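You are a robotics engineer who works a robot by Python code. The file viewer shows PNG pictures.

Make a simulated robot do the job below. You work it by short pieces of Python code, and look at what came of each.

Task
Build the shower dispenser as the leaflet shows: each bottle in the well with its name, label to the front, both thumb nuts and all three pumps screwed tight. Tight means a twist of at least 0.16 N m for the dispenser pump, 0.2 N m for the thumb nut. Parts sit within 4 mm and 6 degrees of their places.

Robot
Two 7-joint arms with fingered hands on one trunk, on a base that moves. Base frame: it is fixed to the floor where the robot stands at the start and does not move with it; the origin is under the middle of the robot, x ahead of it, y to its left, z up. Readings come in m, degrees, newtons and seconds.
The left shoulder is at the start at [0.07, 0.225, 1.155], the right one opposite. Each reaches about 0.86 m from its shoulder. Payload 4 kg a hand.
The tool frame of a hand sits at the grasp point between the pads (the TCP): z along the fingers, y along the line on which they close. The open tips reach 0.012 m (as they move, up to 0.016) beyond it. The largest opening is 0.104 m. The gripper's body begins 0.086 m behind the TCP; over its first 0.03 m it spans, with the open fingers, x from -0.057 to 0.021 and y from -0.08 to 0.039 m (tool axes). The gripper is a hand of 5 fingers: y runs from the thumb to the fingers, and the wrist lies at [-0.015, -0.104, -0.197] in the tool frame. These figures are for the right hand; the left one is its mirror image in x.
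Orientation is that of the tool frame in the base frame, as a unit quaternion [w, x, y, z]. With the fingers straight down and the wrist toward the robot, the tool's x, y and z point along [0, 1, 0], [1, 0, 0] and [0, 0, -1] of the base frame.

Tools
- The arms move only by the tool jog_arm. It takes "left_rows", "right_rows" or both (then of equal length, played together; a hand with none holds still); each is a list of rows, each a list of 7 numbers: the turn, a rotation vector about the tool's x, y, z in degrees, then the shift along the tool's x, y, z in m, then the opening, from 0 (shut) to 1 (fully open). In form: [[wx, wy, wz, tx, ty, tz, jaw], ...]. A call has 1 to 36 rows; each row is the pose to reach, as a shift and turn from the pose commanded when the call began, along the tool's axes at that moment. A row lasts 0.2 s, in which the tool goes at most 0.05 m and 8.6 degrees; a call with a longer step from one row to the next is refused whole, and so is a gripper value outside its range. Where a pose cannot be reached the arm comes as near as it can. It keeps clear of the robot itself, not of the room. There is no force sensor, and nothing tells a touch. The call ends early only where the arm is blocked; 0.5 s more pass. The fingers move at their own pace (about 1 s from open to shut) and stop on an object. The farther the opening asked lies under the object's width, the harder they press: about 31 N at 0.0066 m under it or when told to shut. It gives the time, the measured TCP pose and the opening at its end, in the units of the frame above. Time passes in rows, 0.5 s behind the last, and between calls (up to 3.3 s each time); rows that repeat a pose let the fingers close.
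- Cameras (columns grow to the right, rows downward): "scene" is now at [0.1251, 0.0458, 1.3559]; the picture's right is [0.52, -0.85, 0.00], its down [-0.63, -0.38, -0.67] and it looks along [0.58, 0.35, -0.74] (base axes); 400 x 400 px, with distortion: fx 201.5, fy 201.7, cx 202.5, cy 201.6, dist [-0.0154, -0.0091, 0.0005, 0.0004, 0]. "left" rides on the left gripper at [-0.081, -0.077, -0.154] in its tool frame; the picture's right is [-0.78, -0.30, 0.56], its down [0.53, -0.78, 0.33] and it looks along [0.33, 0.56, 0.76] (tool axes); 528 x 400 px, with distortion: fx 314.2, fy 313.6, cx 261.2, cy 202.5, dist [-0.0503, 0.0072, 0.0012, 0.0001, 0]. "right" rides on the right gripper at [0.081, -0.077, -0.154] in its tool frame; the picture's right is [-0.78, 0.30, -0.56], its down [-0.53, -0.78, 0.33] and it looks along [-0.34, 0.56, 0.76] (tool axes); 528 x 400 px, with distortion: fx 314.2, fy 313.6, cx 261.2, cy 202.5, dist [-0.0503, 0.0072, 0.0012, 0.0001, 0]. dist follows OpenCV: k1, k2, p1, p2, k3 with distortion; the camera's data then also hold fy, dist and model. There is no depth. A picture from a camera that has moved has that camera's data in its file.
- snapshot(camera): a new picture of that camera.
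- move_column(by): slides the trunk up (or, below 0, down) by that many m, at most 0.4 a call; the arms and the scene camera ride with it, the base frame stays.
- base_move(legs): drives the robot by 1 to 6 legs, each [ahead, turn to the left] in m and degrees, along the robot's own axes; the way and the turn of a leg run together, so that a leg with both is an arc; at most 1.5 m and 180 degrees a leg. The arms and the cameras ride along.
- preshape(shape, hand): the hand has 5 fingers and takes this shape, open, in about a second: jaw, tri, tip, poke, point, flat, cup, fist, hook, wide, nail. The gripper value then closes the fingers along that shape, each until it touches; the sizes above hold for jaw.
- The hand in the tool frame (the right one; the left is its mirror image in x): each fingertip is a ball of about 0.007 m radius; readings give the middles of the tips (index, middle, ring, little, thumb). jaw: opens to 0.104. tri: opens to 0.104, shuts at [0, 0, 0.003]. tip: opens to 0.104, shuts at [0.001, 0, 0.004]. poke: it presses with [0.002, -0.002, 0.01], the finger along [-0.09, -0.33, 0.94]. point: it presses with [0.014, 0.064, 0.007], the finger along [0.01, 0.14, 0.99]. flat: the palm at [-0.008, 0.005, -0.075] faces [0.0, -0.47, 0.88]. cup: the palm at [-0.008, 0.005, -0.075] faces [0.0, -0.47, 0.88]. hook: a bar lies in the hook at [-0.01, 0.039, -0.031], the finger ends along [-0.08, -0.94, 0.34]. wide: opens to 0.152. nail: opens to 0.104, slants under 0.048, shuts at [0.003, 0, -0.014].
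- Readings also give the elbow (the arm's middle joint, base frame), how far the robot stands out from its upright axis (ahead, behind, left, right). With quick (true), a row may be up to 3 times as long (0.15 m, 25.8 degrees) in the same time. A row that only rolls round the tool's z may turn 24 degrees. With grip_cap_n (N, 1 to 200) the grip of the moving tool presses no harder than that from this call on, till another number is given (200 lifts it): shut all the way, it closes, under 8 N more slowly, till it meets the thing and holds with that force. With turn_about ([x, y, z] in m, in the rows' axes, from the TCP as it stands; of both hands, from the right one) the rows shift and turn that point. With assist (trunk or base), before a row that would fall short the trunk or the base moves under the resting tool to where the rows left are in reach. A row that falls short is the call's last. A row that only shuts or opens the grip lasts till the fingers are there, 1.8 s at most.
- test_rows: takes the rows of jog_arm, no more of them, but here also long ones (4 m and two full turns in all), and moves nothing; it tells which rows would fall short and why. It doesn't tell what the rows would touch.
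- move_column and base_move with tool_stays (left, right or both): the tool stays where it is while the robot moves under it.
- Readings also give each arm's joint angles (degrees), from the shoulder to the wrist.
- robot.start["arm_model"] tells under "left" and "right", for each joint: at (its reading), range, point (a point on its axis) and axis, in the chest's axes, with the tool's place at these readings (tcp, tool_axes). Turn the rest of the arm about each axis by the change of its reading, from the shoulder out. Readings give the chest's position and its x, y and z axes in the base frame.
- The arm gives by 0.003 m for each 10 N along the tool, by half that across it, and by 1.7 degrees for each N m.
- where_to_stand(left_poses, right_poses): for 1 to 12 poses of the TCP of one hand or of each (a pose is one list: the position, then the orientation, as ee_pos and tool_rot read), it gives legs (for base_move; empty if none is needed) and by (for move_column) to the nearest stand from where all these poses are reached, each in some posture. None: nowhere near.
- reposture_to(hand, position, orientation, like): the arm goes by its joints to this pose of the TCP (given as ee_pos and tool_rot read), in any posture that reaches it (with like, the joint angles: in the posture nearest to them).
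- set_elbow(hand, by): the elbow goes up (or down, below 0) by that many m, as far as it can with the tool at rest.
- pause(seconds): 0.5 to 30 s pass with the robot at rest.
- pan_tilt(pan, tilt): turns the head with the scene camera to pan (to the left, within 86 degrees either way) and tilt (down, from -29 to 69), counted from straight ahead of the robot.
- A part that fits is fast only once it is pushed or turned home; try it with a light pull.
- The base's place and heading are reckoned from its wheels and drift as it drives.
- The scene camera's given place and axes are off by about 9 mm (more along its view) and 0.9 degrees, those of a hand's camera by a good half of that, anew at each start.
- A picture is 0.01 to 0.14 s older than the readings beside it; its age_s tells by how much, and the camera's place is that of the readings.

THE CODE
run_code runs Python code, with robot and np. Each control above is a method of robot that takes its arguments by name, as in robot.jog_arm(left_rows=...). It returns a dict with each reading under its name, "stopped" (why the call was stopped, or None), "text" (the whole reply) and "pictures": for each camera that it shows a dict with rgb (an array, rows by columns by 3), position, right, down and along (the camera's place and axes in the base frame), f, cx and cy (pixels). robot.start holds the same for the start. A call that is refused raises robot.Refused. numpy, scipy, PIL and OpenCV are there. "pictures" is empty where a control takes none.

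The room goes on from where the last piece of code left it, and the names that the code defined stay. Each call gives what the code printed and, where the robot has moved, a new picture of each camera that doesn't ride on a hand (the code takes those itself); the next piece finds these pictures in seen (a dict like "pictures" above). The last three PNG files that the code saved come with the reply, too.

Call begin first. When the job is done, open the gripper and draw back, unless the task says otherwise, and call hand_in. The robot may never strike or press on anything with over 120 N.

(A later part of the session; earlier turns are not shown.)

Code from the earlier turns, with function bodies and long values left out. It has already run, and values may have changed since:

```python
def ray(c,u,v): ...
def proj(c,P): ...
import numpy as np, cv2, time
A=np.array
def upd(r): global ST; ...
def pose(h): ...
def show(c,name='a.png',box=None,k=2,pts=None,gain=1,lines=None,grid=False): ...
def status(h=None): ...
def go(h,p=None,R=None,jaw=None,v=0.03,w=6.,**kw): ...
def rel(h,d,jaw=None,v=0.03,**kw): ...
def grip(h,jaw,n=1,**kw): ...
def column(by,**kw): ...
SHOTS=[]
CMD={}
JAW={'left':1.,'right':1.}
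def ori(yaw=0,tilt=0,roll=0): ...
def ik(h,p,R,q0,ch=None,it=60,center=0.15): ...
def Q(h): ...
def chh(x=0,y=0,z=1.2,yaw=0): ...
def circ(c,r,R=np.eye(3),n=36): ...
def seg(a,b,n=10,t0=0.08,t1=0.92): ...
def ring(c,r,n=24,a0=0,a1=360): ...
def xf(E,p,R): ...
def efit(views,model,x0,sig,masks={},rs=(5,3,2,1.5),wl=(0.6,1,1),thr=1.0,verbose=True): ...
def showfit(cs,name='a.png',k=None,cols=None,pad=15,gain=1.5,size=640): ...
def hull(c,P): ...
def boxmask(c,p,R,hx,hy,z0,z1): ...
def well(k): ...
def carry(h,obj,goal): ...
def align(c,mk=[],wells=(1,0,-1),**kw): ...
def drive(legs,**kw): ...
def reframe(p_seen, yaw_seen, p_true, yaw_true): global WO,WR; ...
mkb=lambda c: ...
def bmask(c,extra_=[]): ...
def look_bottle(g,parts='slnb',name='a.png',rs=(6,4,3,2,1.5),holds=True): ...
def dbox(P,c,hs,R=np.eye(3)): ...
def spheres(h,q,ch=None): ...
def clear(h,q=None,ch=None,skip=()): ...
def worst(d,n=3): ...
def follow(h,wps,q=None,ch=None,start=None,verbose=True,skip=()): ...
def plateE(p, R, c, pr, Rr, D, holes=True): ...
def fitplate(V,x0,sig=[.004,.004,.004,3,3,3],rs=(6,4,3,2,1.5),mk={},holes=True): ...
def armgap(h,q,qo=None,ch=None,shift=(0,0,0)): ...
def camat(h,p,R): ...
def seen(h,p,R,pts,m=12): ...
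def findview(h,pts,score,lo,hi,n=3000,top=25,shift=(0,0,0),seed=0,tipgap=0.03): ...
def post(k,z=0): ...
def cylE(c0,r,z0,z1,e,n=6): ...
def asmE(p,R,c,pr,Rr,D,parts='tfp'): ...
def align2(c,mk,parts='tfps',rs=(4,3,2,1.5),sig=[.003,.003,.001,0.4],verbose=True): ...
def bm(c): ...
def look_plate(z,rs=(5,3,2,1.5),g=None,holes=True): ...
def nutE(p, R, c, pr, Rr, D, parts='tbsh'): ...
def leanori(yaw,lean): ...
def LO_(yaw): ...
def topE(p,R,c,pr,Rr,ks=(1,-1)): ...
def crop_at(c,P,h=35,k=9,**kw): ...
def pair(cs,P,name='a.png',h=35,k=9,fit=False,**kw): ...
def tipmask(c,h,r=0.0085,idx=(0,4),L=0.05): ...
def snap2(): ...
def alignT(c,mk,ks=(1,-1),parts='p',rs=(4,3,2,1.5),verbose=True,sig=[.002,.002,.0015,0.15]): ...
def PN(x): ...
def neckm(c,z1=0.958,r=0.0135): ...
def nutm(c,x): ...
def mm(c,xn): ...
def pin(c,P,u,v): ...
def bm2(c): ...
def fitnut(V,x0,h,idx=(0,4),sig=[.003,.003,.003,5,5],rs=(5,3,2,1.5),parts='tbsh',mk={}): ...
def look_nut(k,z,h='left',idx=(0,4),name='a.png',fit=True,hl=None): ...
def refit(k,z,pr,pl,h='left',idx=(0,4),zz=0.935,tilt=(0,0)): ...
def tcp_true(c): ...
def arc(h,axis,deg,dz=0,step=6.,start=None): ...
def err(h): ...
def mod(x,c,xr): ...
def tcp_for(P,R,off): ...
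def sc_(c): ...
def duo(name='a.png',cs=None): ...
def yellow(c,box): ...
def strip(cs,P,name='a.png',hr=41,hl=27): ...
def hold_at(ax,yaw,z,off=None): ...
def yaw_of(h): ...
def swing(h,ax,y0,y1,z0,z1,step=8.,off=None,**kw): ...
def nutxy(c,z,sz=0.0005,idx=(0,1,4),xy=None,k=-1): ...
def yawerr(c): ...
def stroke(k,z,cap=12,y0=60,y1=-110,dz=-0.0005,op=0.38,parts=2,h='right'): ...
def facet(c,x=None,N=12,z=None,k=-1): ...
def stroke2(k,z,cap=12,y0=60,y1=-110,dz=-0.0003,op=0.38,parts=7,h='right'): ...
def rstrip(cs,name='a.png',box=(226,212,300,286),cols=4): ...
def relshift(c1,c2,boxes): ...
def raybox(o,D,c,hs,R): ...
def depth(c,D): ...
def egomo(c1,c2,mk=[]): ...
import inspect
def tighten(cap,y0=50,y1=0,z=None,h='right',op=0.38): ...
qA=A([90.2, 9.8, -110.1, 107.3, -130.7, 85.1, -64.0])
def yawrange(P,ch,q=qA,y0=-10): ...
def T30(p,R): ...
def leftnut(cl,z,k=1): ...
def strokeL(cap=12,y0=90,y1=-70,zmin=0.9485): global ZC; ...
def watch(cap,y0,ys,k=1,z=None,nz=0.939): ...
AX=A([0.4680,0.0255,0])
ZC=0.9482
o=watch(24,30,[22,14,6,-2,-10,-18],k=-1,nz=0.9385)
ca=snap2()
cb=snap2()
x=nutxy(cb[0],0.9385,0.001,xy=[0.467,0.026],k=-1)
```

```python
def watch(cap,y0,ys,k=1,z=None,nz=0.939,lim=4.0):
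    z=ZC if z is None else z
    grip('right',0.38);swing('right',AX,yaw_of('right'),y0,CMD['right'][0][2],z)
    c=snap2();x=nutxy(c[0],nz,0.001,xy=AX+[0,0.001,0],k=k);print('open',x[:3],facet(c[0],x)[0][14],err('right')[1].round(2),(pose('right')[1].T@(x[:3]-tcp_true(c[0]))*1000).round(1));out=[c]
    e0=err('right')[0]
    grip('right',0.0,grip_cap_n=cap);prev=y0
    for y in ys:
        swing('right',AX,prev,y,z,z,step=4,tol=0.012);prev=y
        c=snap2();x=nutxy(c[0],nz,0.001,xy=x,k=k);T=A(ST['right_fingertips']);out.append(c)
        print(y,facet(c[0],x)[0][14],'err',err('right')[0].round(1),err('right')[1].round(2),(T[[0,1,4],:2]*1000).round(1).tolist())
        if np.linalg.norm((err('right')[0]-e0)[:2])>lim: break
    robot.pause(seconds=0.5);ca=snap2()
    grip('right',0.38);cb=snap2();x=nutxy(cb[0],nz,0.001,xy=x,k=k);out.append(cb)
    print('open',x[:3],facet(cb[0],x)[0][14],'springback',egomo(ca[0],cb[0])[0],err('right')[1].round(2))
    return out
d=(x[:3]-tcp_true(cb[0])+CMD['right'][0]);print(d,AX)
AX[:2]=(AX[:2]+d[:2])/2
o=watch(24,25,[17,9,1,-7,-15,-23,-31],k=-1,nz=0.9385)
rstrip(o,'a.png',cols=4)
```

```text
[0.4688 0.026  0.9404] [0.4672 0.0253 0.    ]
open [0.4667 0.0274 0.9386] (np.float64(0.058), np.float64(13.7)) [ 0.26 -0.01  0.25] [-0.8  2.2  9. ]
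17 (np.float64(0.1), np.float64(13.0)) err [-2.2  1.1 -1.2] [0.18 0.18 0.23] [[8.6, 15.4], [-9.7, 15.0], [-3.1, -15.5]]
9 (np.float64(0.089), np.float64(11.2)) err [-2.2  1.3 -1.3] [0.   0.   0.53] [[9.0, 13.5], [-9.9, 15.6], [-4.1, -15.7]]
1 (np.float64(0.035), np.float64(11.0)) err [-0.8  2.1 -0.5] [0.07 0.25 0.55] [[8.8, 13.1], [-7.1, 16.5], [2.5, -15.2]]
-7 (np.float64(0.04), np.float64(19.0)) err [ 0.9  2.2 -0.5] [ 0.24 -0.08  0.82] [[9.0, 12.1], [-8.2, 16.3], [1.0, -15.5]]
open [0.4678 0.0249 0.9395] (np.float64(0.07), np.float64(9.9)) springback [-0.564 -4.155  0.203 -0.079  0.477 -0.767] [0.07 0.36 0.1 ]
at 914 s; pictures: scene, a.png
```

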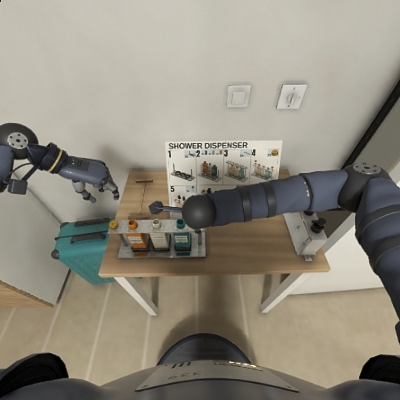

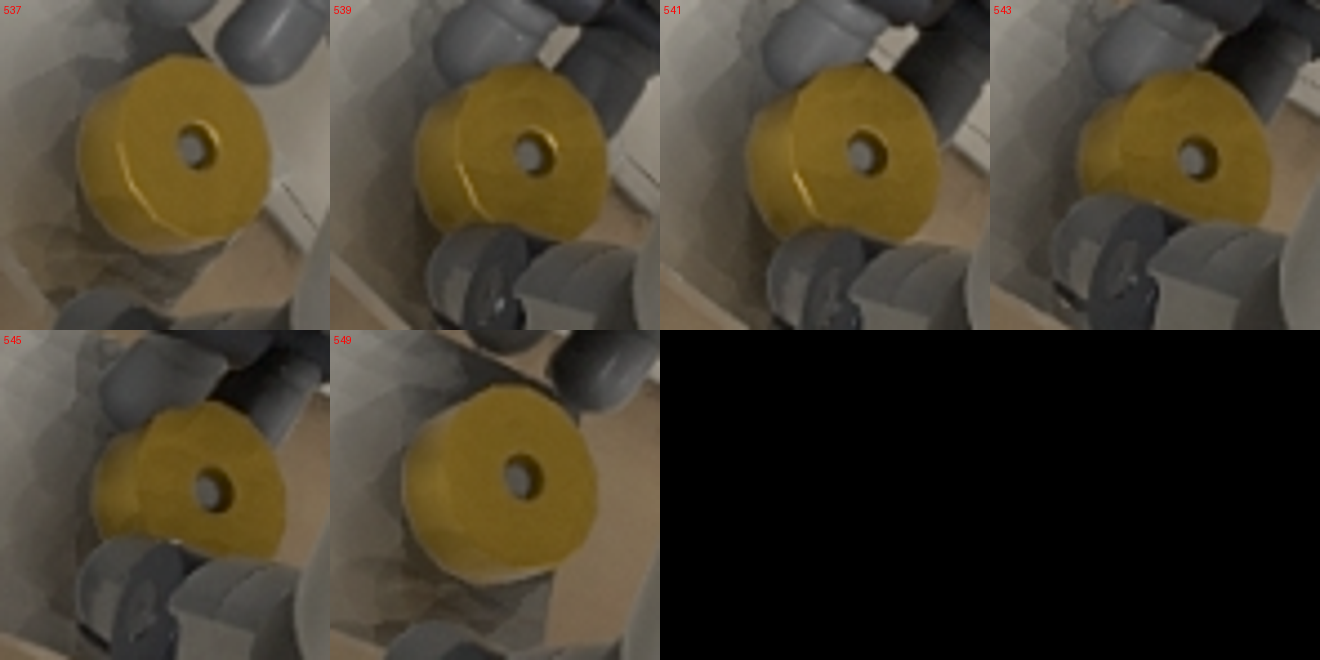

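```python
rel('right',[0,0,0.03],v=0.01,grip_cap_n=12);rel('right',[0,0,0.07],v=0.02)
S={s['id']:s for s in SHOTS}
show(S[288],'a.png',box=(150,105,290,180),k=9,gain=2.0,grid=False)
show(S[289],'b.png',box=(85,170,250,245),k=8,gain=2.0)
print([(s['id'],s['cam'],s['position'].round(3)) for s in SHOTS if 286<=s['id']<=296])
show(S[293],'c.png',box=(0,90,130,210),k=8,gain=2.0)
```

```text
[(286, 'scene', array([ 0.088, -0.073,  1.499])), (287, 'scene', array([ 0.271, -0.058,  1.542])), (288, 'right', array([ 0.191, -0.428,  1.24 ])), (289, 'right', array([ 0.303, -0.407,  1.24 ])), (290, 'scene', array([0.275, 0.012, 1.542])), (291, 'right', array([ 0.495, -0.272,  1.241])), (292, 'right', array([ 0.564, -0.42 ,  1.206])), (293, 'right', array([ 0.589, -0.437,  1.145])), (294, 'right', array([ 0.624, -0.439,  1.096])), (295, 'right', array([ 0.658, -0.436,  1.044])), (296, 'scene', array([0.275, 0.012, 1.542]))]
at 916 s; pictures: scene, a.png, b.png, c.png
```

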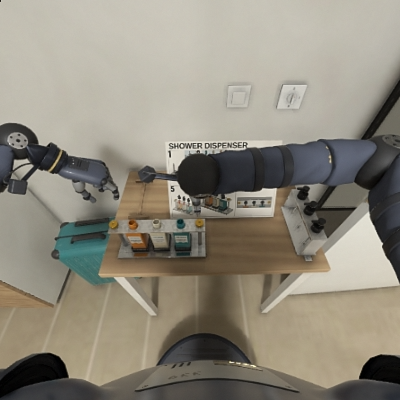

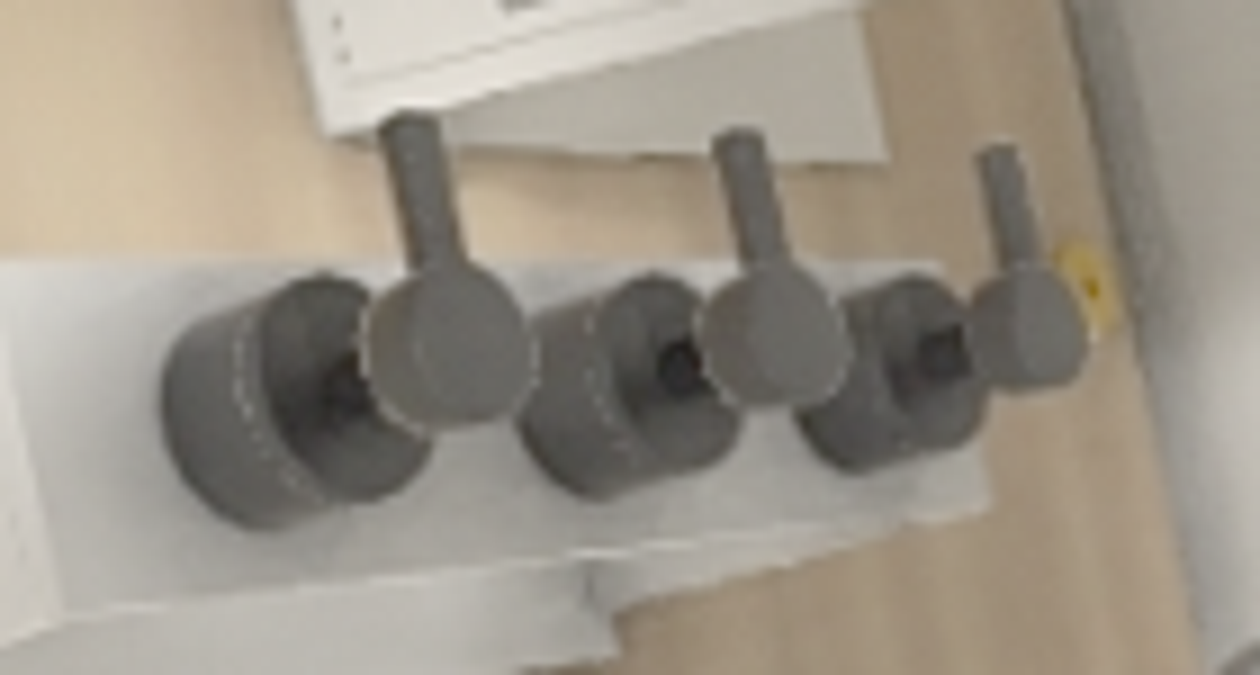

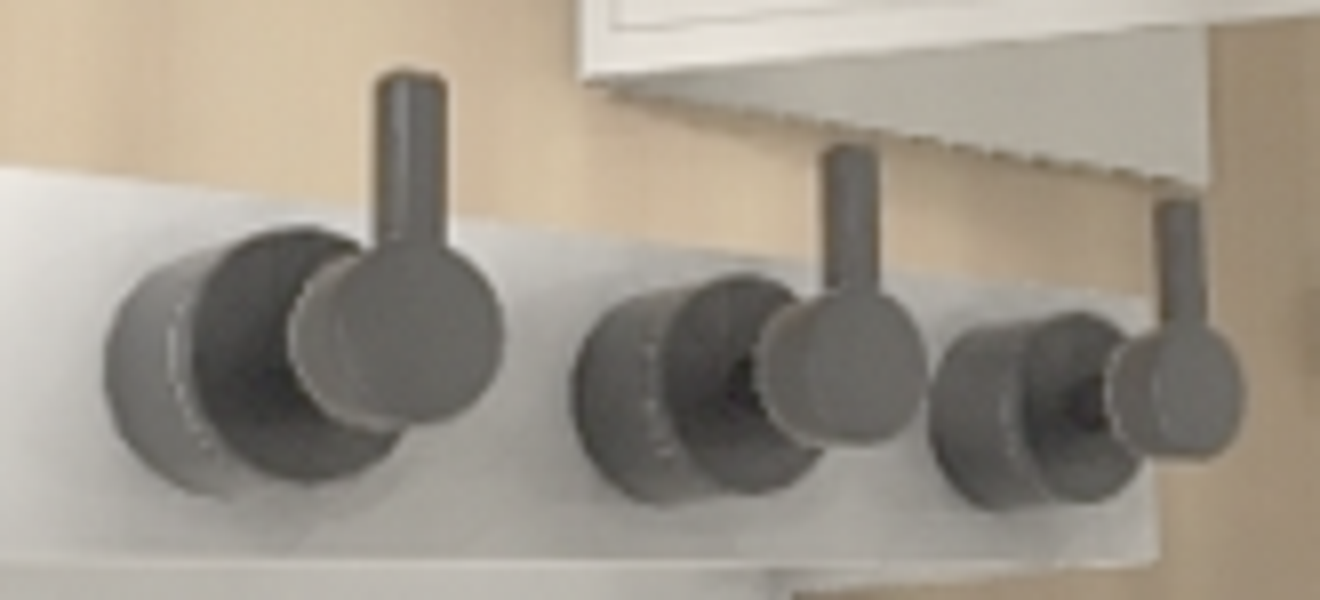

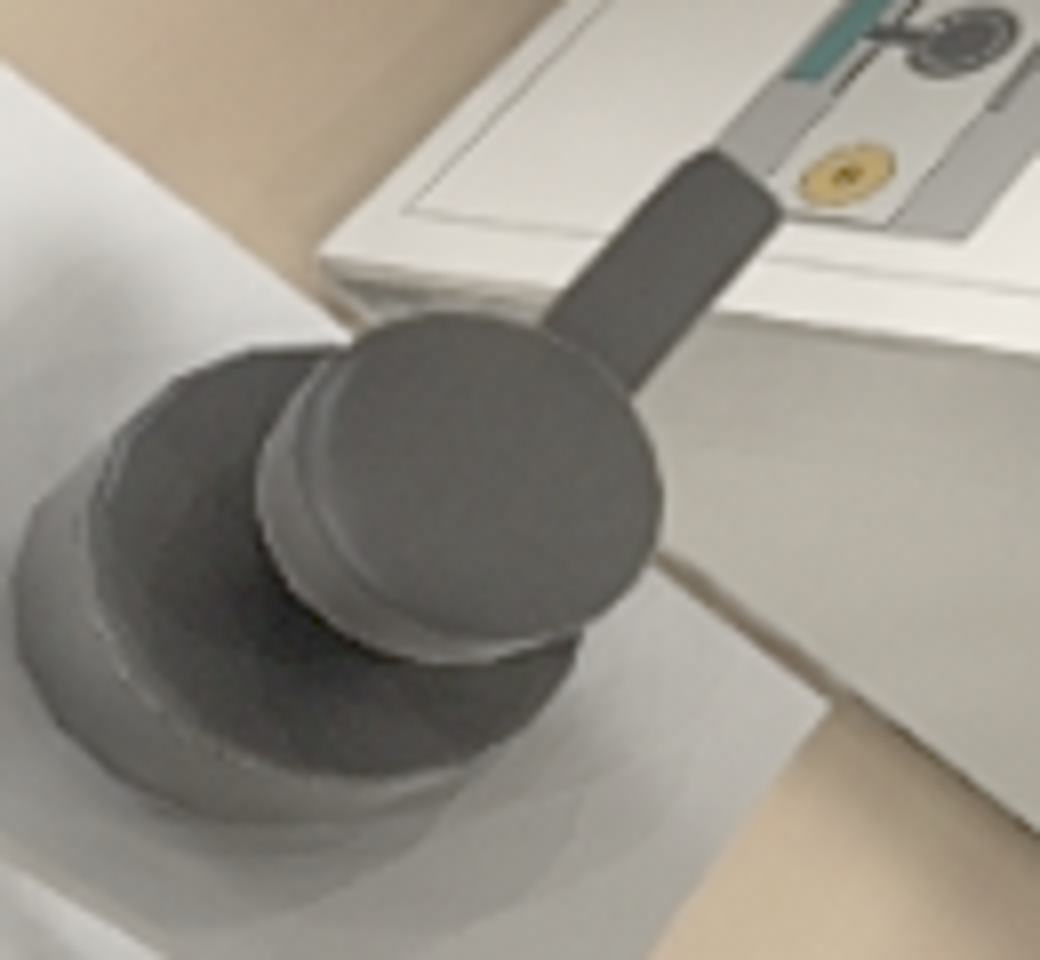

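```python
E=ring(A([0,0,0.]),1,4);print(type(E),E)
E=cylE(A([0,0,0.]),1,0,1,A([10,0,0.]),2);print(E)
E=seg(A([0,0,0.]),A([1,0,0.]),2);print(E)
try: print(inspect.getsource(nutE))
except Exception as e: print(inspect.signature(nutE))
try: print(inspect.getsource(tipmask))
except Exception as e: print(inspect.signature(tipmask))
print(tipmask(cb[0],'right',idx=(0,1,4)))
L=[s for s in SHOTS if s['cam']=='left' and 270<s['id']<286];print([(s['id'],s['position'].round(3)) for s in L])
show(L[-1],'a.png',box=(290,15,470,165),k=7,gain=1.3)
```

```text
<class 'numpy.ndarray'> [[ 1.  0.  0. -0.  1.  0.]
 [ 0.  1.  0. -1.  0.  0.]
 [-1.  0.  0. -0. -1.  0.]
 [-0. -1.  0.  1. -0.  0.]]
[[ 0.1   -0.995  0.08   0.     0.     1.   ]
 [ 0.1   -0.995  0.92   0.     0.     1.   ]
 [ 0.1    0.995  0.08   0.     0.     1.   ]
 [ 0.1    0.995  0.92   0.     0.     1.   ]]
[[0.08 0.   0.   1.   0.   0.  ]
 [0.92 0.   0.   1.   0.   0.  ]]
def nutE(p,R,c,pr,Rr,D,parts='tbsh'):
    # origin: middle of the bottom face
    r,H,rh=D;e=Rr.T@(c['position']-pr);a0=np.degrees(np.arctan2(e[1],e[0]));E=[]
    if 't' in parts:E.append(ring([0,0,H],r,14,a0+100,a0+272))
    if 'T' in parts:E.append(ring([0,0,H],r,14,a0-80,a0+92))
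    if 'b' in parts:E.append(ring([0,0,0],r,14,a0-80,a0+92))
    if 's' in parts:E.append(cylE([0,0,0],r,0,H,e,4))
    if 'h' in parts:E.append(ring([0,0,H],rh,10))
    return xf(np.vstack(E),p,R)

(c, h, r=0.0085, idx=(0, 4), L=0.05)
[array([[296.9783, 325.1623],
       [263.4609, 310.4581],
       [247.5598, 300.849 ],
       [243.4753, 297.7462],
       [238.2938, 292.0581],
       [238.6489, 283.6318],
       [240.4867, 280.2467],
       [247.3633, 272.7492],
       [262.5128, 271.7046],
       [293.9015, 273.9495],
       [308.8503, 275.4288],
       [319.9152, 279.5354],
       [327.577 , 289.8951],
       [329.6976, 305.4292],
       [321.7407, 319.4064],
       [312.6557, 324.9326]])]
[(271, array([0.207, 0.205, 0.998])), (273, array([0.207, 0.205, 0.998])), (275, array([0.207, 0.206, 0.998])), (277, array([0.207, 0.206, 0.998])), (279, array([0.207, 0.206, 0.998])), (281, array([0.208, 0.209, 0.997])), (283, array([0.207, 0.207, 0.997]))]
at 916 s; pictures: a.png
```

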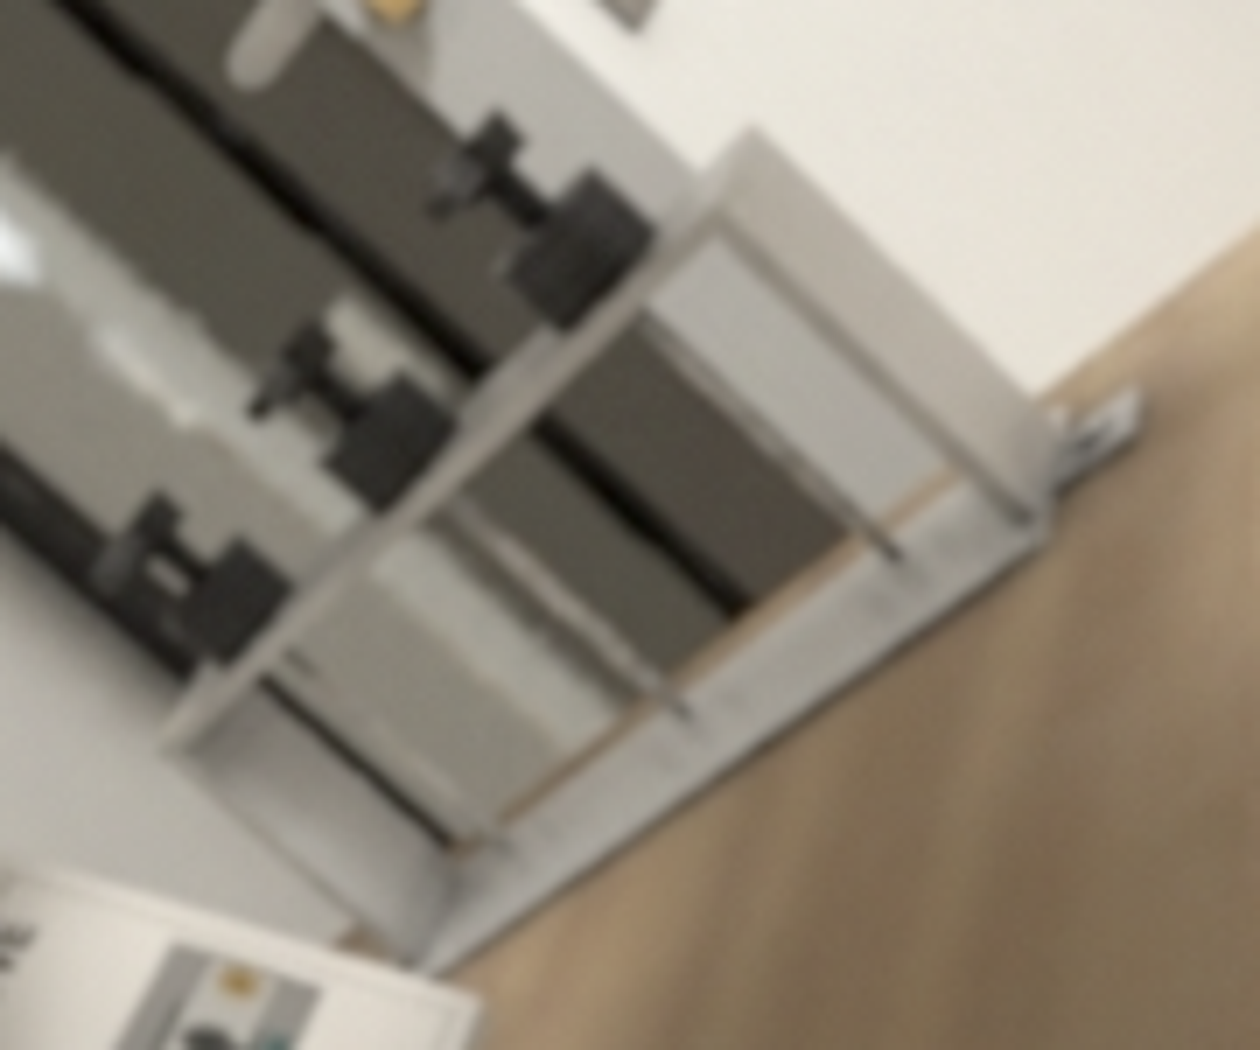

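```python
wps=[(A([0.47,-0.10,1.05]),ori(-45)),(A([0.47,-0.19,0.98]),ori(-70)),(A([0.47,-0.20,0.90]),ori(-70))]
follow('right',wps)
for w in wps: go('right',*w,v=0.025);print(Q('right').round(0),worst(clear('right')))
cp1=snap2()[0];show(cp1,'a.png')
```

```text
[ 107   21 -112  115 -107   96  -43] err 0.0 m 19 el [ 0.36 -0.33  1.35] [('palm-disp', 0.129), ('wrist-disp', 0.169), ('upper-door', 0.172)]
   [ 102   28 -122  111 -106   95  -27] err 0.0 m 20 el [ 0.35 -0.36  1.32] [('palm-pumps', 0.091), ('palm-rack', 0.123), ('palm-disp', 0.141)]
   [  91   28 -123  106 -116   92  -25] err 0.0 m 21 el [ 0.36 -0.36  1.26] [('palm-pumps', 0.054), ('palm-rack', 0.056), ('cam-disp', 0.117)]
[ 102.   24. -107.  115. -110.  101.  -45.] [('palm-disp', 0.145), ('upper-door', 0.163), ('fore-door', 0.175)]
[  97.   31. -116.  111. -110.  100.  -28.] [('palm-pumps', 0.089), ('palm-rack', 0.121), ('upper-door', 0.142)]
[  88.   29. -120.  106. -118.   93.  -26.] [('palm-pumps', 0.053), ('palm-rack', 0.055), ('cam-disp', 0.116)]
at 921 s; pictures: scene, a.png
```

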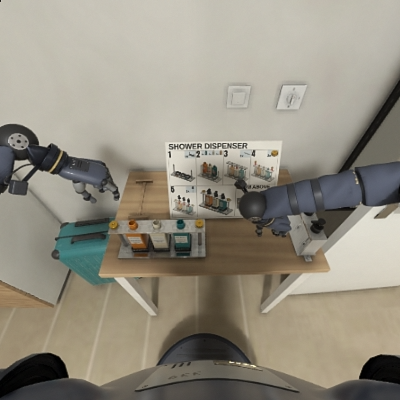

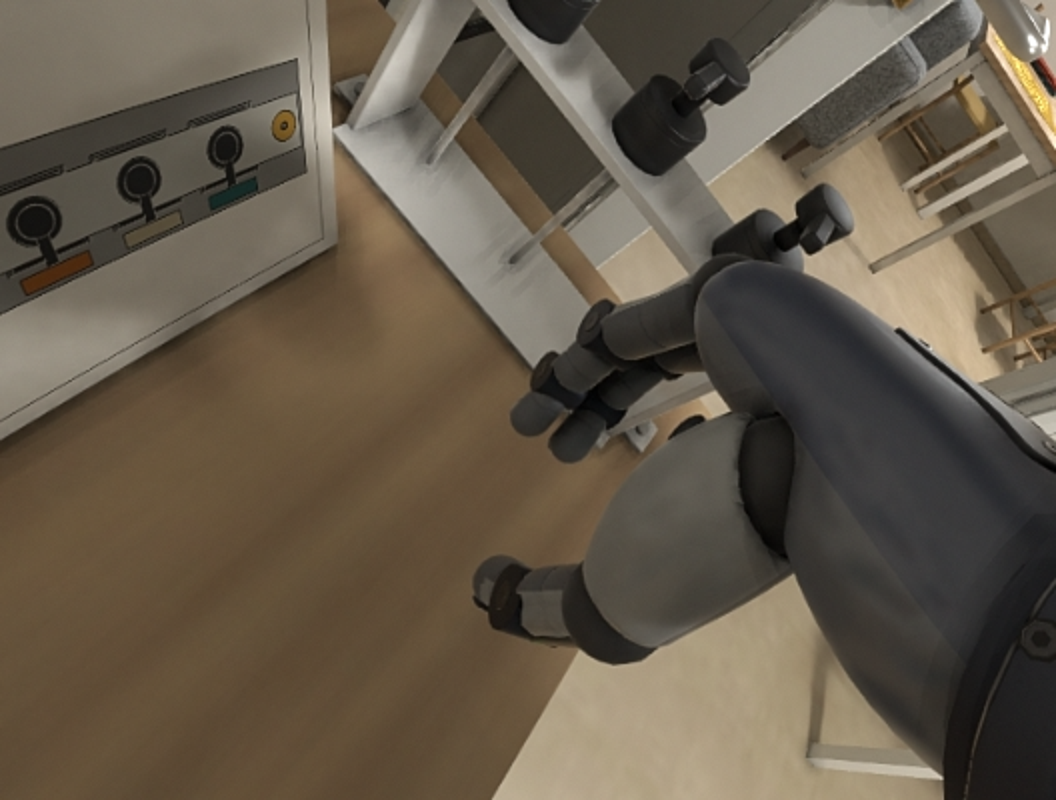

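```python
go('right',A([0.44,-0.21,0.93]),ori(-80),v=0.02);cp2=snap2()[0]
def pumpE(p,R,c,pr,Rr,D,parts='cCsShHm'):
    # origin: middle of collar bottom; D: rc,Hc,rh,zh0,zh1,rs
    rc,Hc,rh,z0,z1,rs=D[:6];e=Rr.T@(c['position']-pr);a0=np.degrees(np.arctan2(e[1],e[0]));E=[]
    if 'c' in parts:E.append(ring([0,0,0],rc,12,a0-80,a0+92))
    if 'C' in parts:E+= [ring([0,0,Hc],rc,4,a0+95,a0+150),ring([0,0,Hc],rc,4,a0-137,a0-85)]
    if 'N' in parts:E.append(ring([0,0,Hc],rc,12,a0-80,a0+92))
    if 's' in parts:E.append(cylE([0,0,0],rc,0,Hc,e,5))
    if 'S' in parts:E.append(cylE([0,0,0],rh,z0,z1,e,3))
    if 'h' in parts:E.append(ring([0,0,z1],rh,10,a0+100,a0+276))
    if 'H' in parts:E.append(ring([0,0,z0],rh,10,a0-80,a0+96))
    return xf(np.vstack(E),p,R)
def pumplines(p,D,R=np.eye(3),L=0.1):
    rc,Hc,rh,z0,z1,rs=D[:6];f=lambda z:p+R@A([0,0,z])
    return [circ(f(0),rc,R),circ(f(Hc),rc,R),circ(f(z0),rh,R),circ(f(z1),rh,R),[f(0),f(-L)]]
DP=A([0.017,0.022,0.012,0.037,0.048,0.004])
pm=A([0.537,-0.3532,0.915])
pair([cp1,cp2],pm+[0,0,0.025],'a.png',h=45,k=7,gain=1.8,lines=pumplines(pm,DP))
pair([S[288],S[289]],pm+[0,0,0.025],'b.png',h=30,k=10,gain=1.8,lines=pumplines(pm,DP))
show(cp2,'c.png')
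```

```text
at 922 s; pictures: scene, a.png, b.png, c.png
```

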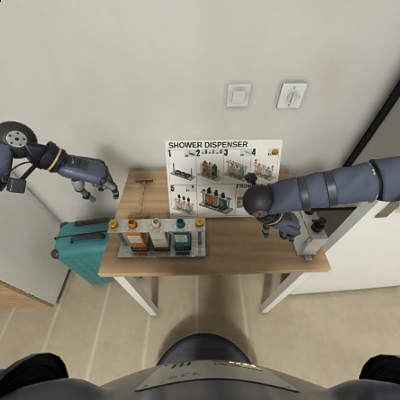

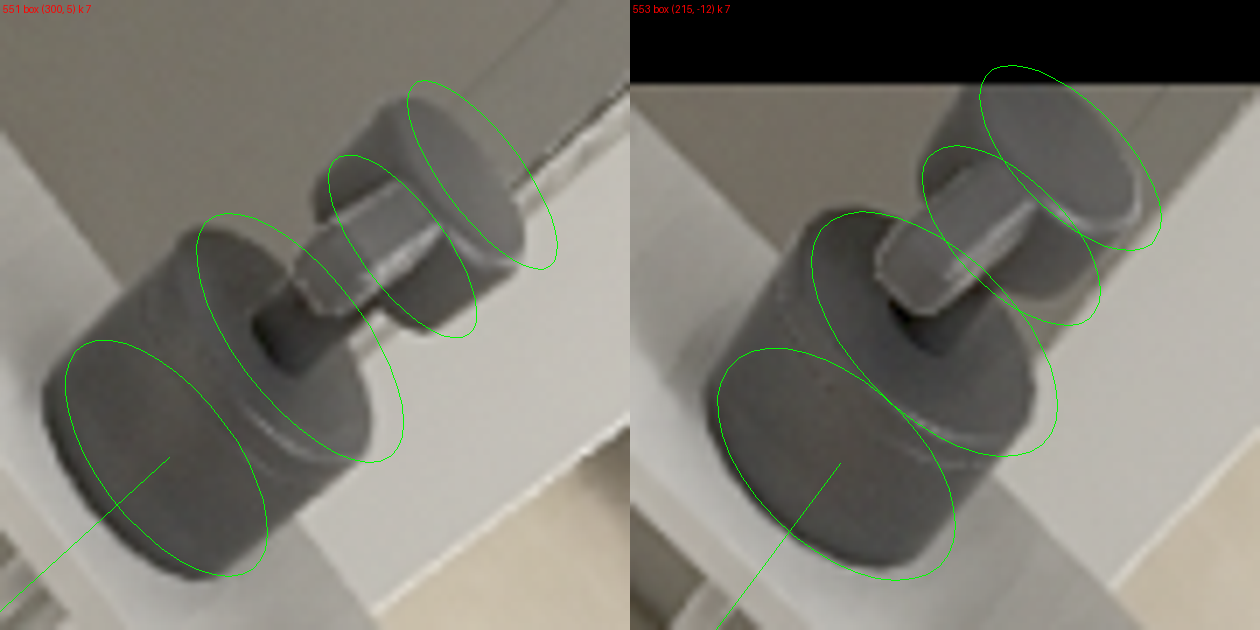

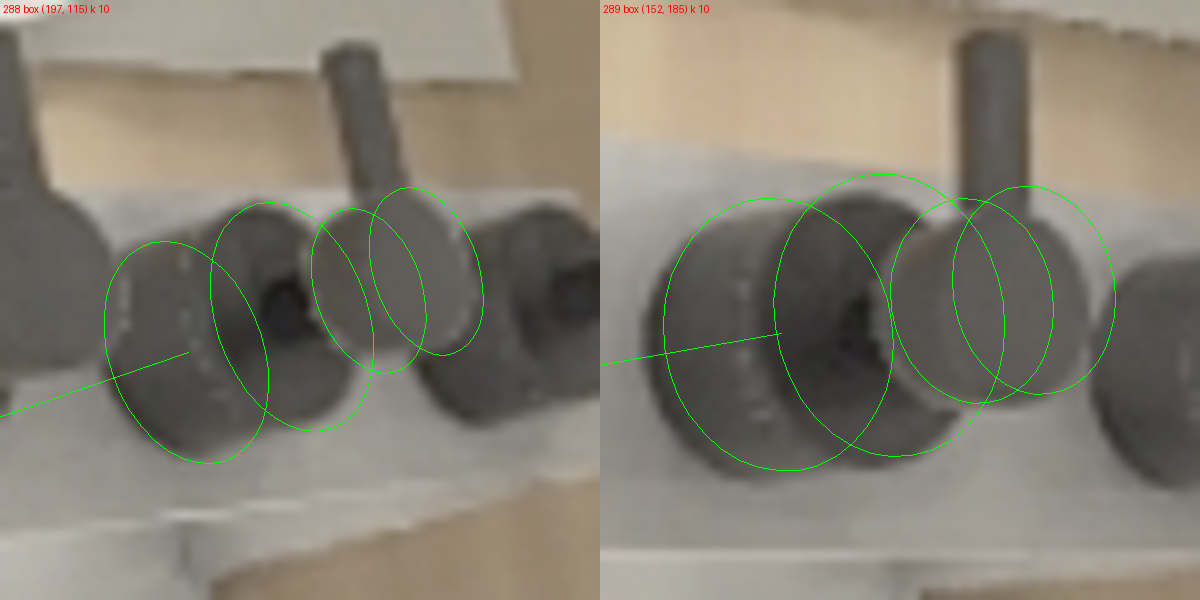

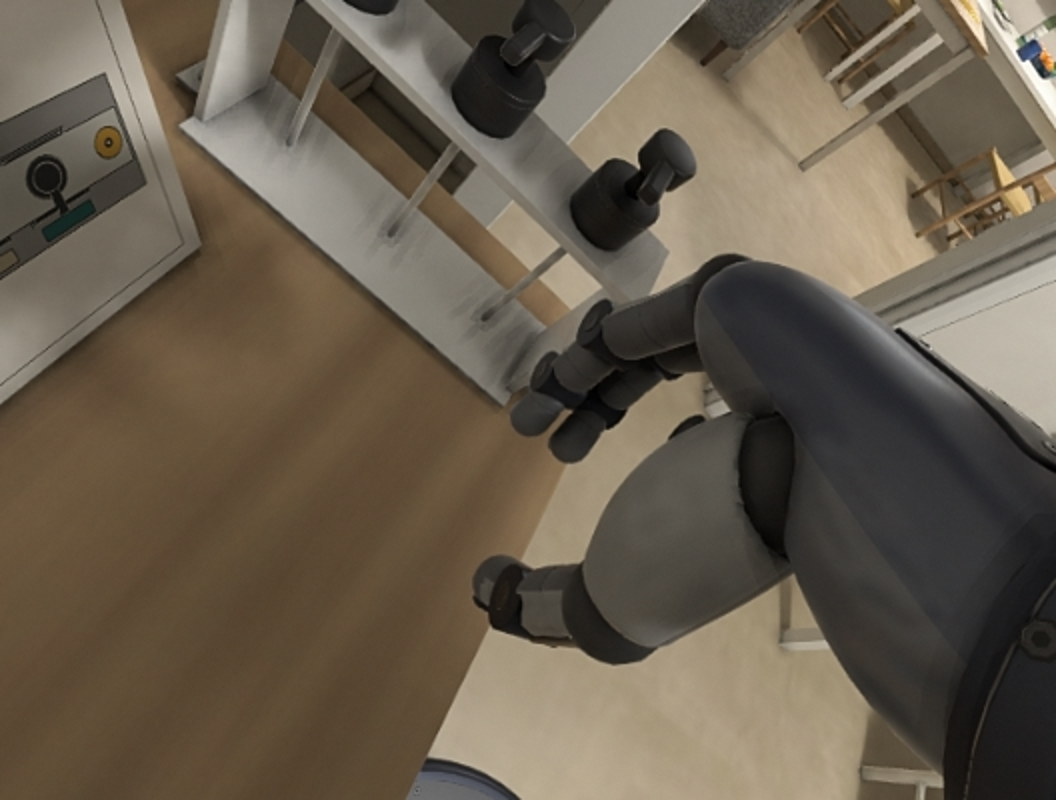

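```python
V=[cp1,cp2,S[288],S[289]];off={288:8,289:10}
def mod(x,c,xr):
    def P(x):
        p=x[:3].copy()
        if c['id'] in off: p[:2]+=x[off[c['id']]:off[c['id']]+2]
        return p
    return pumpE(P(x),np.eye(3),c,P(xr),np.eye(3),np.r_[x[3:8],0.004],'cCsShH' if c['id']!=553 else 'cCsSH')
x0=np.r_[0.5385,-0.3525,0.9125,0.0163,0.0225,0.0112,0.037,0.047,-0.002,-0.001,-0.002,-0.002]
xp=efit(V,mod,x0,[.003,.003,.003,.002,.003,.002,.003,.003,.002,.002,.002,.002],rs=(3,2.5,2,1.5),wl=(1,1,1))
DP=np.r_[xp[3:8],0.004];pm=xp[:3]
pair([cp1,cp2],pm+[0,0,0.025],'a.png',h=45,k=7,gain=1.8,lines=pumplines(pm,DP),fit=True)
showfit([S[288],S[289]],'b.png')
for u,v in [(391,236),(485,319),(289,146)]:
    o,d=ray(cp2,u/2,v/2);t_=(-0.353-o[1])/d[1];print('tube tip',o+d*t_)
```

```text
fit [ 0.5383 -0.353   0.9116  0.0164  0.0225  0.0112  0.0382  0.049  -0.0006  0.0008 -0.0025 -0.0019] 
 sd [0.0001 0.0009 0.0005 0.0001 0.0003 0.0001 0.0003 0.0003 0.0005 0.001  0.0003 0.0009] med 0.2069277532758768 n [55, 32, 53, 55]
tube tip [ 0.5377 -0.353   0.811 ]
tube tip [ 0.4685 -0.353   0.8144]
tube tip [ 0.6085 -0.353   0.8077]
at 922 s; pictures: a.png, b.png
```

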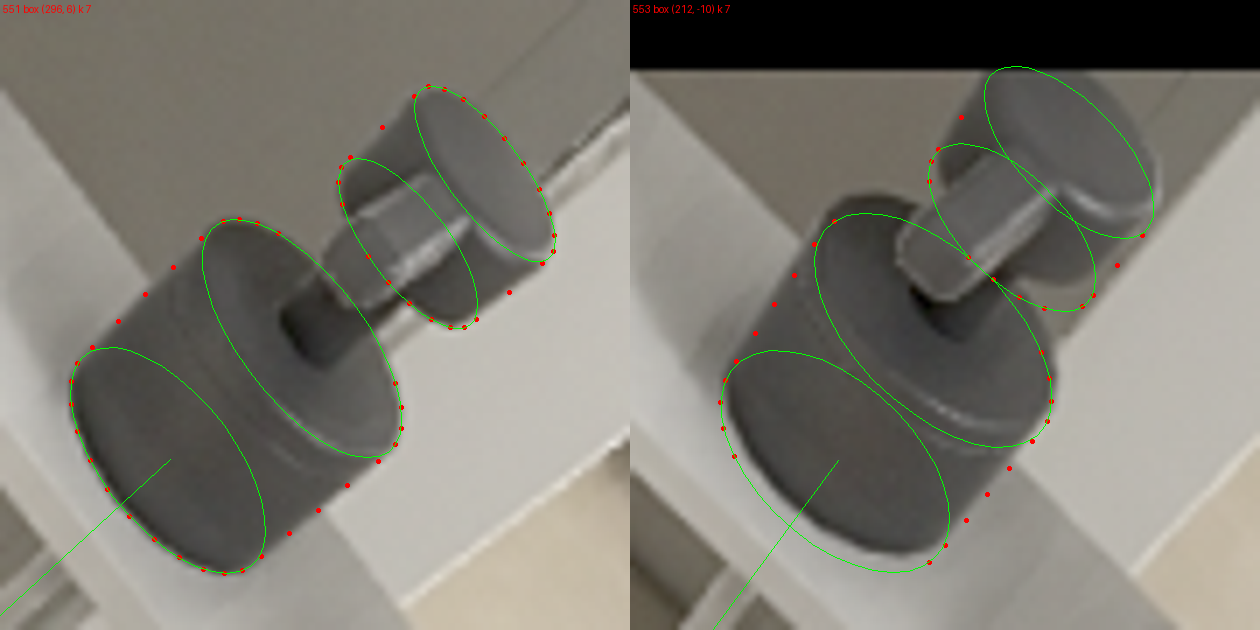

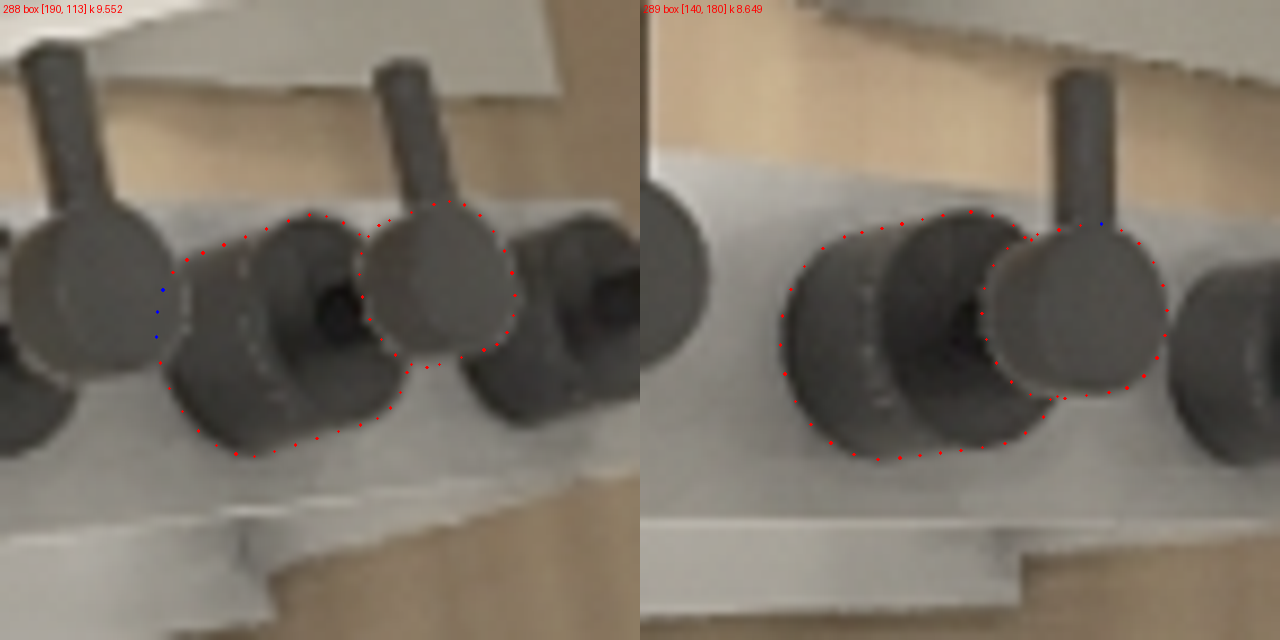

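```python
import cv2
from PIL import Image,ImageDraw
S={s['id']:s for s in SHOTS}
def planeview(c,p,U,Vv,u0,u1,v0,v1,s=0.00025,gain=1.2,step=0.01):
    us=np.arange(u0,u1,s);vs=np.arange(v0,v1,s);G=p+us[None,:,None]*U+vs[:,None,None]*Vv
    uv=proj(c,G.reshape(-1,3)).reshape(len(vs),len(us),2).astype(np.float32)
    im=cv2.remap(c['rgb'],uv[...,0],uv[...,1],cv2.INTER_CUBIC);im=Image.fromarray(np.clip(im*gain,0,255).astype(np.uint8));d=ImageDraw.Draw(im)
    for u in np.arange(np.ceil(u0/step)*step,u1,step):
        d.line([((u-u0)/s,0),((u-u0)/s,len(vs))],fill=(0,255,0) if abs(u)<1e-6 else (90,160,255),width=1);d.text(((u-u0)/s+2,2),f'{u*1000:.0f}',fill=(255,0,0))
    for v in np.arange(np.ceil(v0/step)*step,v1,step):
        d.line([(0,(v-v0)/s),(len(us),(v-v0)/s)],fill=(0,255,0) if abs(v)<1e-6 else (90,160,255),width=1);d.text((2,(v-v0)/s+2),f'{v*1000:.0f}',fill=(255,0,0))
    return im
print(S[362]['poses'],S[362]['tips'])
p,R=S[362]['poses']['right']
planeview(S[362],p,-R[:,1],R[:,2],-0.09,0.11,-0.14,0.03,s=0.0002).save('a.png')
```

```text
{'left': (array([0.3172, 0.3476, 0.9503]), array([[ 0.4303,  0.6386,  0.638 ],
       [ 0.8754, -0.4677, -0.1222],
       [ 0.2203,  0.6111, -0.7603]])), 'right': (array([0.4589, 0.2945, 0.9533]), array([[-1.    ,  0.0003,  0.0022],
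       [ 0.0003,  1.    , -0.0039],
       [-0.0022, -0.0039, -1.    ]]))} {'left': [[0.0, 0.0297, 0.0031], [0.0085, -0.004, -0.047], [0.0248, -0.0072, -0.0557], [0.036, -0.008, -0.0615], [0.0003, -0.032, 0.0032]], 'right': [[0.0081, 0.0258, 0.0037], [-0.0093, 0.0268, 0.0036], [-0.0248, -0.0066, -0.0567], [-0.0357, -0.0085, -0.0623], [-0.0003, -0.0275, 0.0027]]}
at 922 s; pictures: a.png
```

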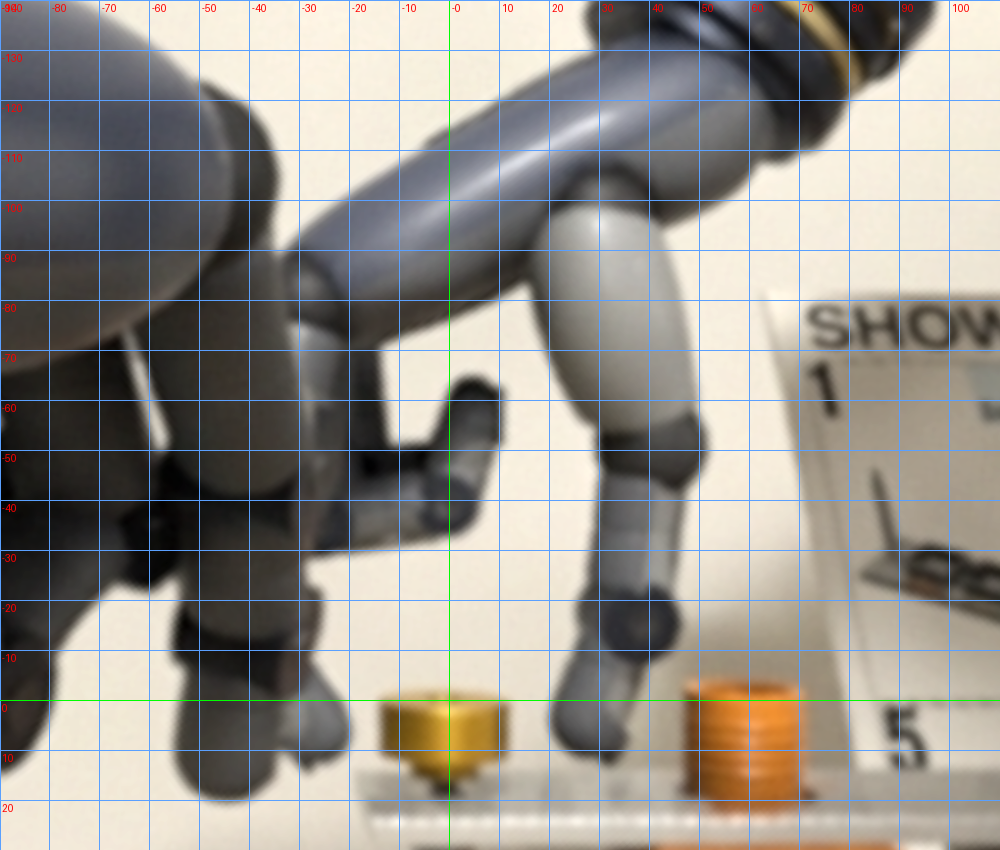

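```python
PP=[A([0.4685,-0.3545,0.9116]),A([0.5383,-0.353,0.9116]),A([0.6083,-0.3515,0.9116])]
def sweep(P,ch,y0,y1,q=qA):
    hd=np.degrees(np.arctan2(ch[1][1,0],ch[1][0,0]))
    qq,e,m,el=ik('right',P,ori(hd-10),q,ch)
    for y in np.linspace(hd-10,y0,10): qq,e,m,el=ik('right',P,ori(y),qq,ch)
    out=[]
    for y in np.linspace(y0,y1,37):
        qq,e,m,el=ik('right',P,ori(y),qq,ch);out.append((e,m,qq[5],qq[3],qq[6],worst(clear('right',qq,ch,skip=('disp',)))[0][1]))
    o=A(out);return f'err {o[:,0].max():.4f} margin {o[:,1].min():.0f} q6max {o[:,2].max():.0f} q4min {o[:,3].min():.0f} q7 {o[:,4].min():.0f}..{o[:,4].max():.0f} clr {o[:,5].min():.3f}'
for cz in (1.26,1.31):
  for b in ((-0.014,0.002),(0.03,0.002)):
    for k,hd in ((-1,10),(0,20),(1,28)):
        print(cz,b,k,hd,sweep(np.r_[well(k)[:2],0.958],chh(*b,cz,hd),hd+55,hd-125))
```

```text
1.26 (-0.014, 0.002) -1 10 err 0.0000 margin 10 q6max 105 q4min 61 q7 -142..10 clr 0.128
1.26 (-0.014, 0.002) 0 20 err 0.0000 margin 9 q6max 106 q4min 59 q7 -147..7 clr 0.132
1.26 (-0.014, 0.002) 1 28 err 0.0000 margin 7 q6max 108 q4min 49 q7 -154..1 clr 0.154
1.26 (0.03, 0.002) -1 10 err 0.0000 margin 13 q6max 102 q4min 72 q7 -134..19 clr 0.128
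1.26 (0.03, 0.002) 0 20 err 0.0000 margin 12 q6max 103 q4min 68 q7 -138..15 clr 0.132
1.26 (0.03, 0.002) 1 28 err 0.0000 margin 9 q6max 106 q4min 59 q7 -142..9 clr 0.154
1.31 (-0.014, 0.002) -1 10 err 0.0000 margin 11 q6max 104 q4min 57 q7 -140..9 clr 0.128
1.31 (-0.014, 0.002) 0 20 err 0.0000 margin 10 q6max 105 q4min 54 q7 -143..6 clr 0.132
1.31 (-0.014, 0.002) 1 28 err 0.0000 margin 8 q6max 107 q4min 44 q7 -149..-1 clr 0.154
1.31 (0.03, 0.002) -1 10 err 0.0000 margin 14 q6max 101 q4min 68 q7 -134..18 clr 0.128
1.31 (0.03, 0.002) 0 20 err 0.0000 margin 13 q6max 102 q4min 64 q7 -137..15 clr 0.132
1.31 (0.03, 0.002) 1 28 err 0.0000 margin 10 q6max 105 q4min 54 q7 -140..8 clr 0.154
at 922 s; pictures: none, as the robot has not moved
```

```python
for cz in (1.31,):
  for b in ((-0.014,0.002,0),(0.03,0.002,0),(0.03,0.002,15)):
    for i in (0,2):
      for yw in (-45,0,30):
        ch=chh(b[0],b[1],cz,b[2]);qq=qA;res=[]
        for P,y in [(A([0.47,-0.1,1.08]),0),(A([0.47,-0.25,1.08]),yw/2),(PP[i]+[0,0,0.16],yw),(PP[i]+[0,0,0.09],yw),(PP[i]+[0,0,0.02],yw)]:
            for _ in range(3): qq,e,m,el=ik('right',P,ori(y),qq,ch)
            res.append((round(e,3),round(m),worst(clear('right',qq,ch,skip=('pumps','rack')))[0]))
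        print(cz,b,i,yw,res[2],res[4],qq.round(0))
```

```text
1.31 (-0.014, 0.002, 0) 0 -45 (np.float64(0.0), 20, ('palm-door', 0.085)) (np.float64(0.0), 15, ('palm-door', 0.085)) [  67.   65.  -98.  114. -149.   79.  -70.]
1.31 (-0.014, 0.002, 0) 0 0 (np.float64(0.0), 22, ('palm-door', 0.096)) (np.float64(0.0), 20, ('palm-door', 0.096)) [  43.   76.  -71.  113. -144.   45. -122.]
1.31 (-0.014, 0.002, 0) 0 30 (np.float64(0.058), 1, ('palm-door', 0.095)) (np.float64(0.035), 1, ('palm-door', 0.094)) [  80.   77. -112.  104. -103.   23. -171.]
1.31 (-0.014, 0.002, 0) 2 -45 (np.float64(0.0), 36, ('palm-door', 0.1)) (np.float64(0.0), 28, ('cam-strut', 0.088)) [  78.   47. -104.   83. -136.   68.  -80.]
1.31 (-0.014, 0.002, 0) 2 0 (np.float64(0.0), 31, ('fore-door', 0.079)) (np.float64(0.0), 38, ('palm-leaf', 0.067)) [  74.   57.  -99.   84. -126.   37. -132.]
1.31 (-0.014, 0.002, 0) 2 30 (np.float64(0.116), 1, ('fore-door', 0.036)) (np.float64(0.159), 1, ('fore-door', 0.038)) [  60.   55.  -75.   72.  -90.   40. -171.]
1.31 (0.03, 0.002, 0) 0 -45 (np.float64(0.0), 12, ('palm-door', 0.085)) (np.float64(0.0), 11, ('palm-door', 0.085)) [  61.   70.  -94.  122. -153.   81.  -68.]
1.31 (0.03, 0.002, 0) 0 0 (np.float64(0.0), 14, ('palm-door', 0.096)) (np.float64(0.0), 15, ('palm-door', 0.096)) [  22.   80.  -53.  121. -149.   45. -119.]
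1.31 (0.03, 0.002, 0) 0 30 (np.float64(0.051), 1, ('palm-door', 0.095)) (np.float64(0.016), 1, ('palm-door', 0.092)) [  65.   84.  -98.  112. -110.   24. -171.]
1.31 (0.03, 0.002, 0) 2 -45 (np.float64(0.0), 32, ('palm-door', 0.1)) (np.float64(0.0), 24, ('cam-strut', 0.088)) [  76.   53. -103.   94. -140.   72.  -76.]
1.31 (0.03, 0.002, 0) 2 0 (np.float64(0.0), 35, ('fore-door', 0.075)) (np.float64(0.0), 31, ('palm-leaf', 0.067)) [  67.   63.  -92.   94. -133.   41. -128.]
1.31 (0.03, 0.002, 0) 2 30 (np.float64(0.09), 1, ('fore-door', 0.032)) (np.float64(0.117), 1, ('fore-door', 0.033)) [  65.   63.  -87.   84.  -91.   33. -171.]
1.31 (0.03, 0.002, 15) 0 -45 (np.float64(0.0), 3, ('palm-door', 0.085)) (np.float64(0.0), 7, ('palm-door', 0.085)) [   1.   91.  -45.  130. -157.   74.  -56.]
1.31 (0.03, 0.002, 15) 0 0 (np.float64(0.0), 7, ('palm-door', 0.096)) (np.float64(0.002), 1, ('palm-door', 0.096)) [  72.  104. -116.  126. -163.   35. -100.]
1.31 (0.03, 0.002, 15) 0 30 (np.float64(0.097), 1, ('wrist-door', 0.094)) (np.float64(0.0), 26, ('palm-door', 0.091)) [  32.  104.  -82.  117. -138.    5. -141.]
1.31 (0.03, 0.002, 15) 2 -45 (np.float64(0.0), 28, ('palm-door', 0.1)) (np.float64(0.0), 19, ('cam-strut', 0.088)) [  57.   76.  -85.  105. -145.   72.  -74.]
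1.31 (0.03, 0.002, 15) 2 0 (np.float64(0.0), 32, ('fore-door', 0.076)) (np.float64(0.0), 26, ('palm-leaf', 0.067)) [  19.   85.  -48.  104. -138.   37. -122.]
1.31 (0.03, 0.002, 15) 2 30 (np.float64(0.1), 1, ('fore-door', 0.033)) (np.float64(0.12), 1, ('fore-door', 0.032)) [  20.   85.  -47.   94.  -88.   26. -171.]
at 922 s; pictures: none, as the robot has not moved
```

```python
go('right',A([0.44,-0.21,1.03]),ori(-60),v=0.025)
column(0.03);drive([[0.03,0]])
RP=ori(-45)
wps=[(A([0.4685,-0.3545,1.05]),RP),(A([0.4685,-0.3545,0.99]),RP)]
follow('right',wps)
for w in wps: go('right',*w,v=0.02,jaw=0.48);print(Q('right').round(0),worst(clear('right',skip=('pumps','rack'))))
c=snap2()[0];show(c,'a.png',lines=pumplines(PP[0],DP));status()
```

```text
chest [0.0199 0.0019 1.2921] heading 0.09
   [ 102   74 -113  130 -131   88  -74] err 0.0 m 13 el [ 0.2  -0.53  1.31] [('palm-door', 0.085), ('palm-pumps', 0.123), ('upper-door', 0.128)]
   [  87   72 -108  127 -140   84  -70] err 0.0 m 15 el [ 0.21 -0.53  1.28] [('palm-pumps', 0.063), ('palm-door', 0.085), ('wrist-pumps', 0.104)]
[ 112.   72. -125.  131. -130.   86.  -72.] [('palm-door', 0.087), ('palm-handle', 0.137), ('wrist-door', 0.151)]
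[ 100.   70. -124.  128. -140.   81.  -66.] [('palm-door', 0.087), ('palm-handle', 0.12), ('wrist-door', 0.15)]
left p [0.5078 0.2921 1.0798] z [ 0.084  0.015 -0.996] y [ 0.169 -0.986 -0.   ] w 0.0476 q [44.1, 60.8, -32.0, 101.4, 98.6, -82.4, -52.6] elb [0.217 0.512 1.183]
right p [ 0.4636 -0.3552  0.9908] z [ 0.005 -0.003 -1.   ] y [ 0.707 -0.707  0.006] w 0.0487 q [99.9, 70.1, -124.2, 127.8, -139.6, 81.1, -65.8] elb [ 0.212 -0.529  1.306]
t 928.8 chest [0.0176 0.003  1.294 ]
at 929 s; pictures: scene, a.png
```

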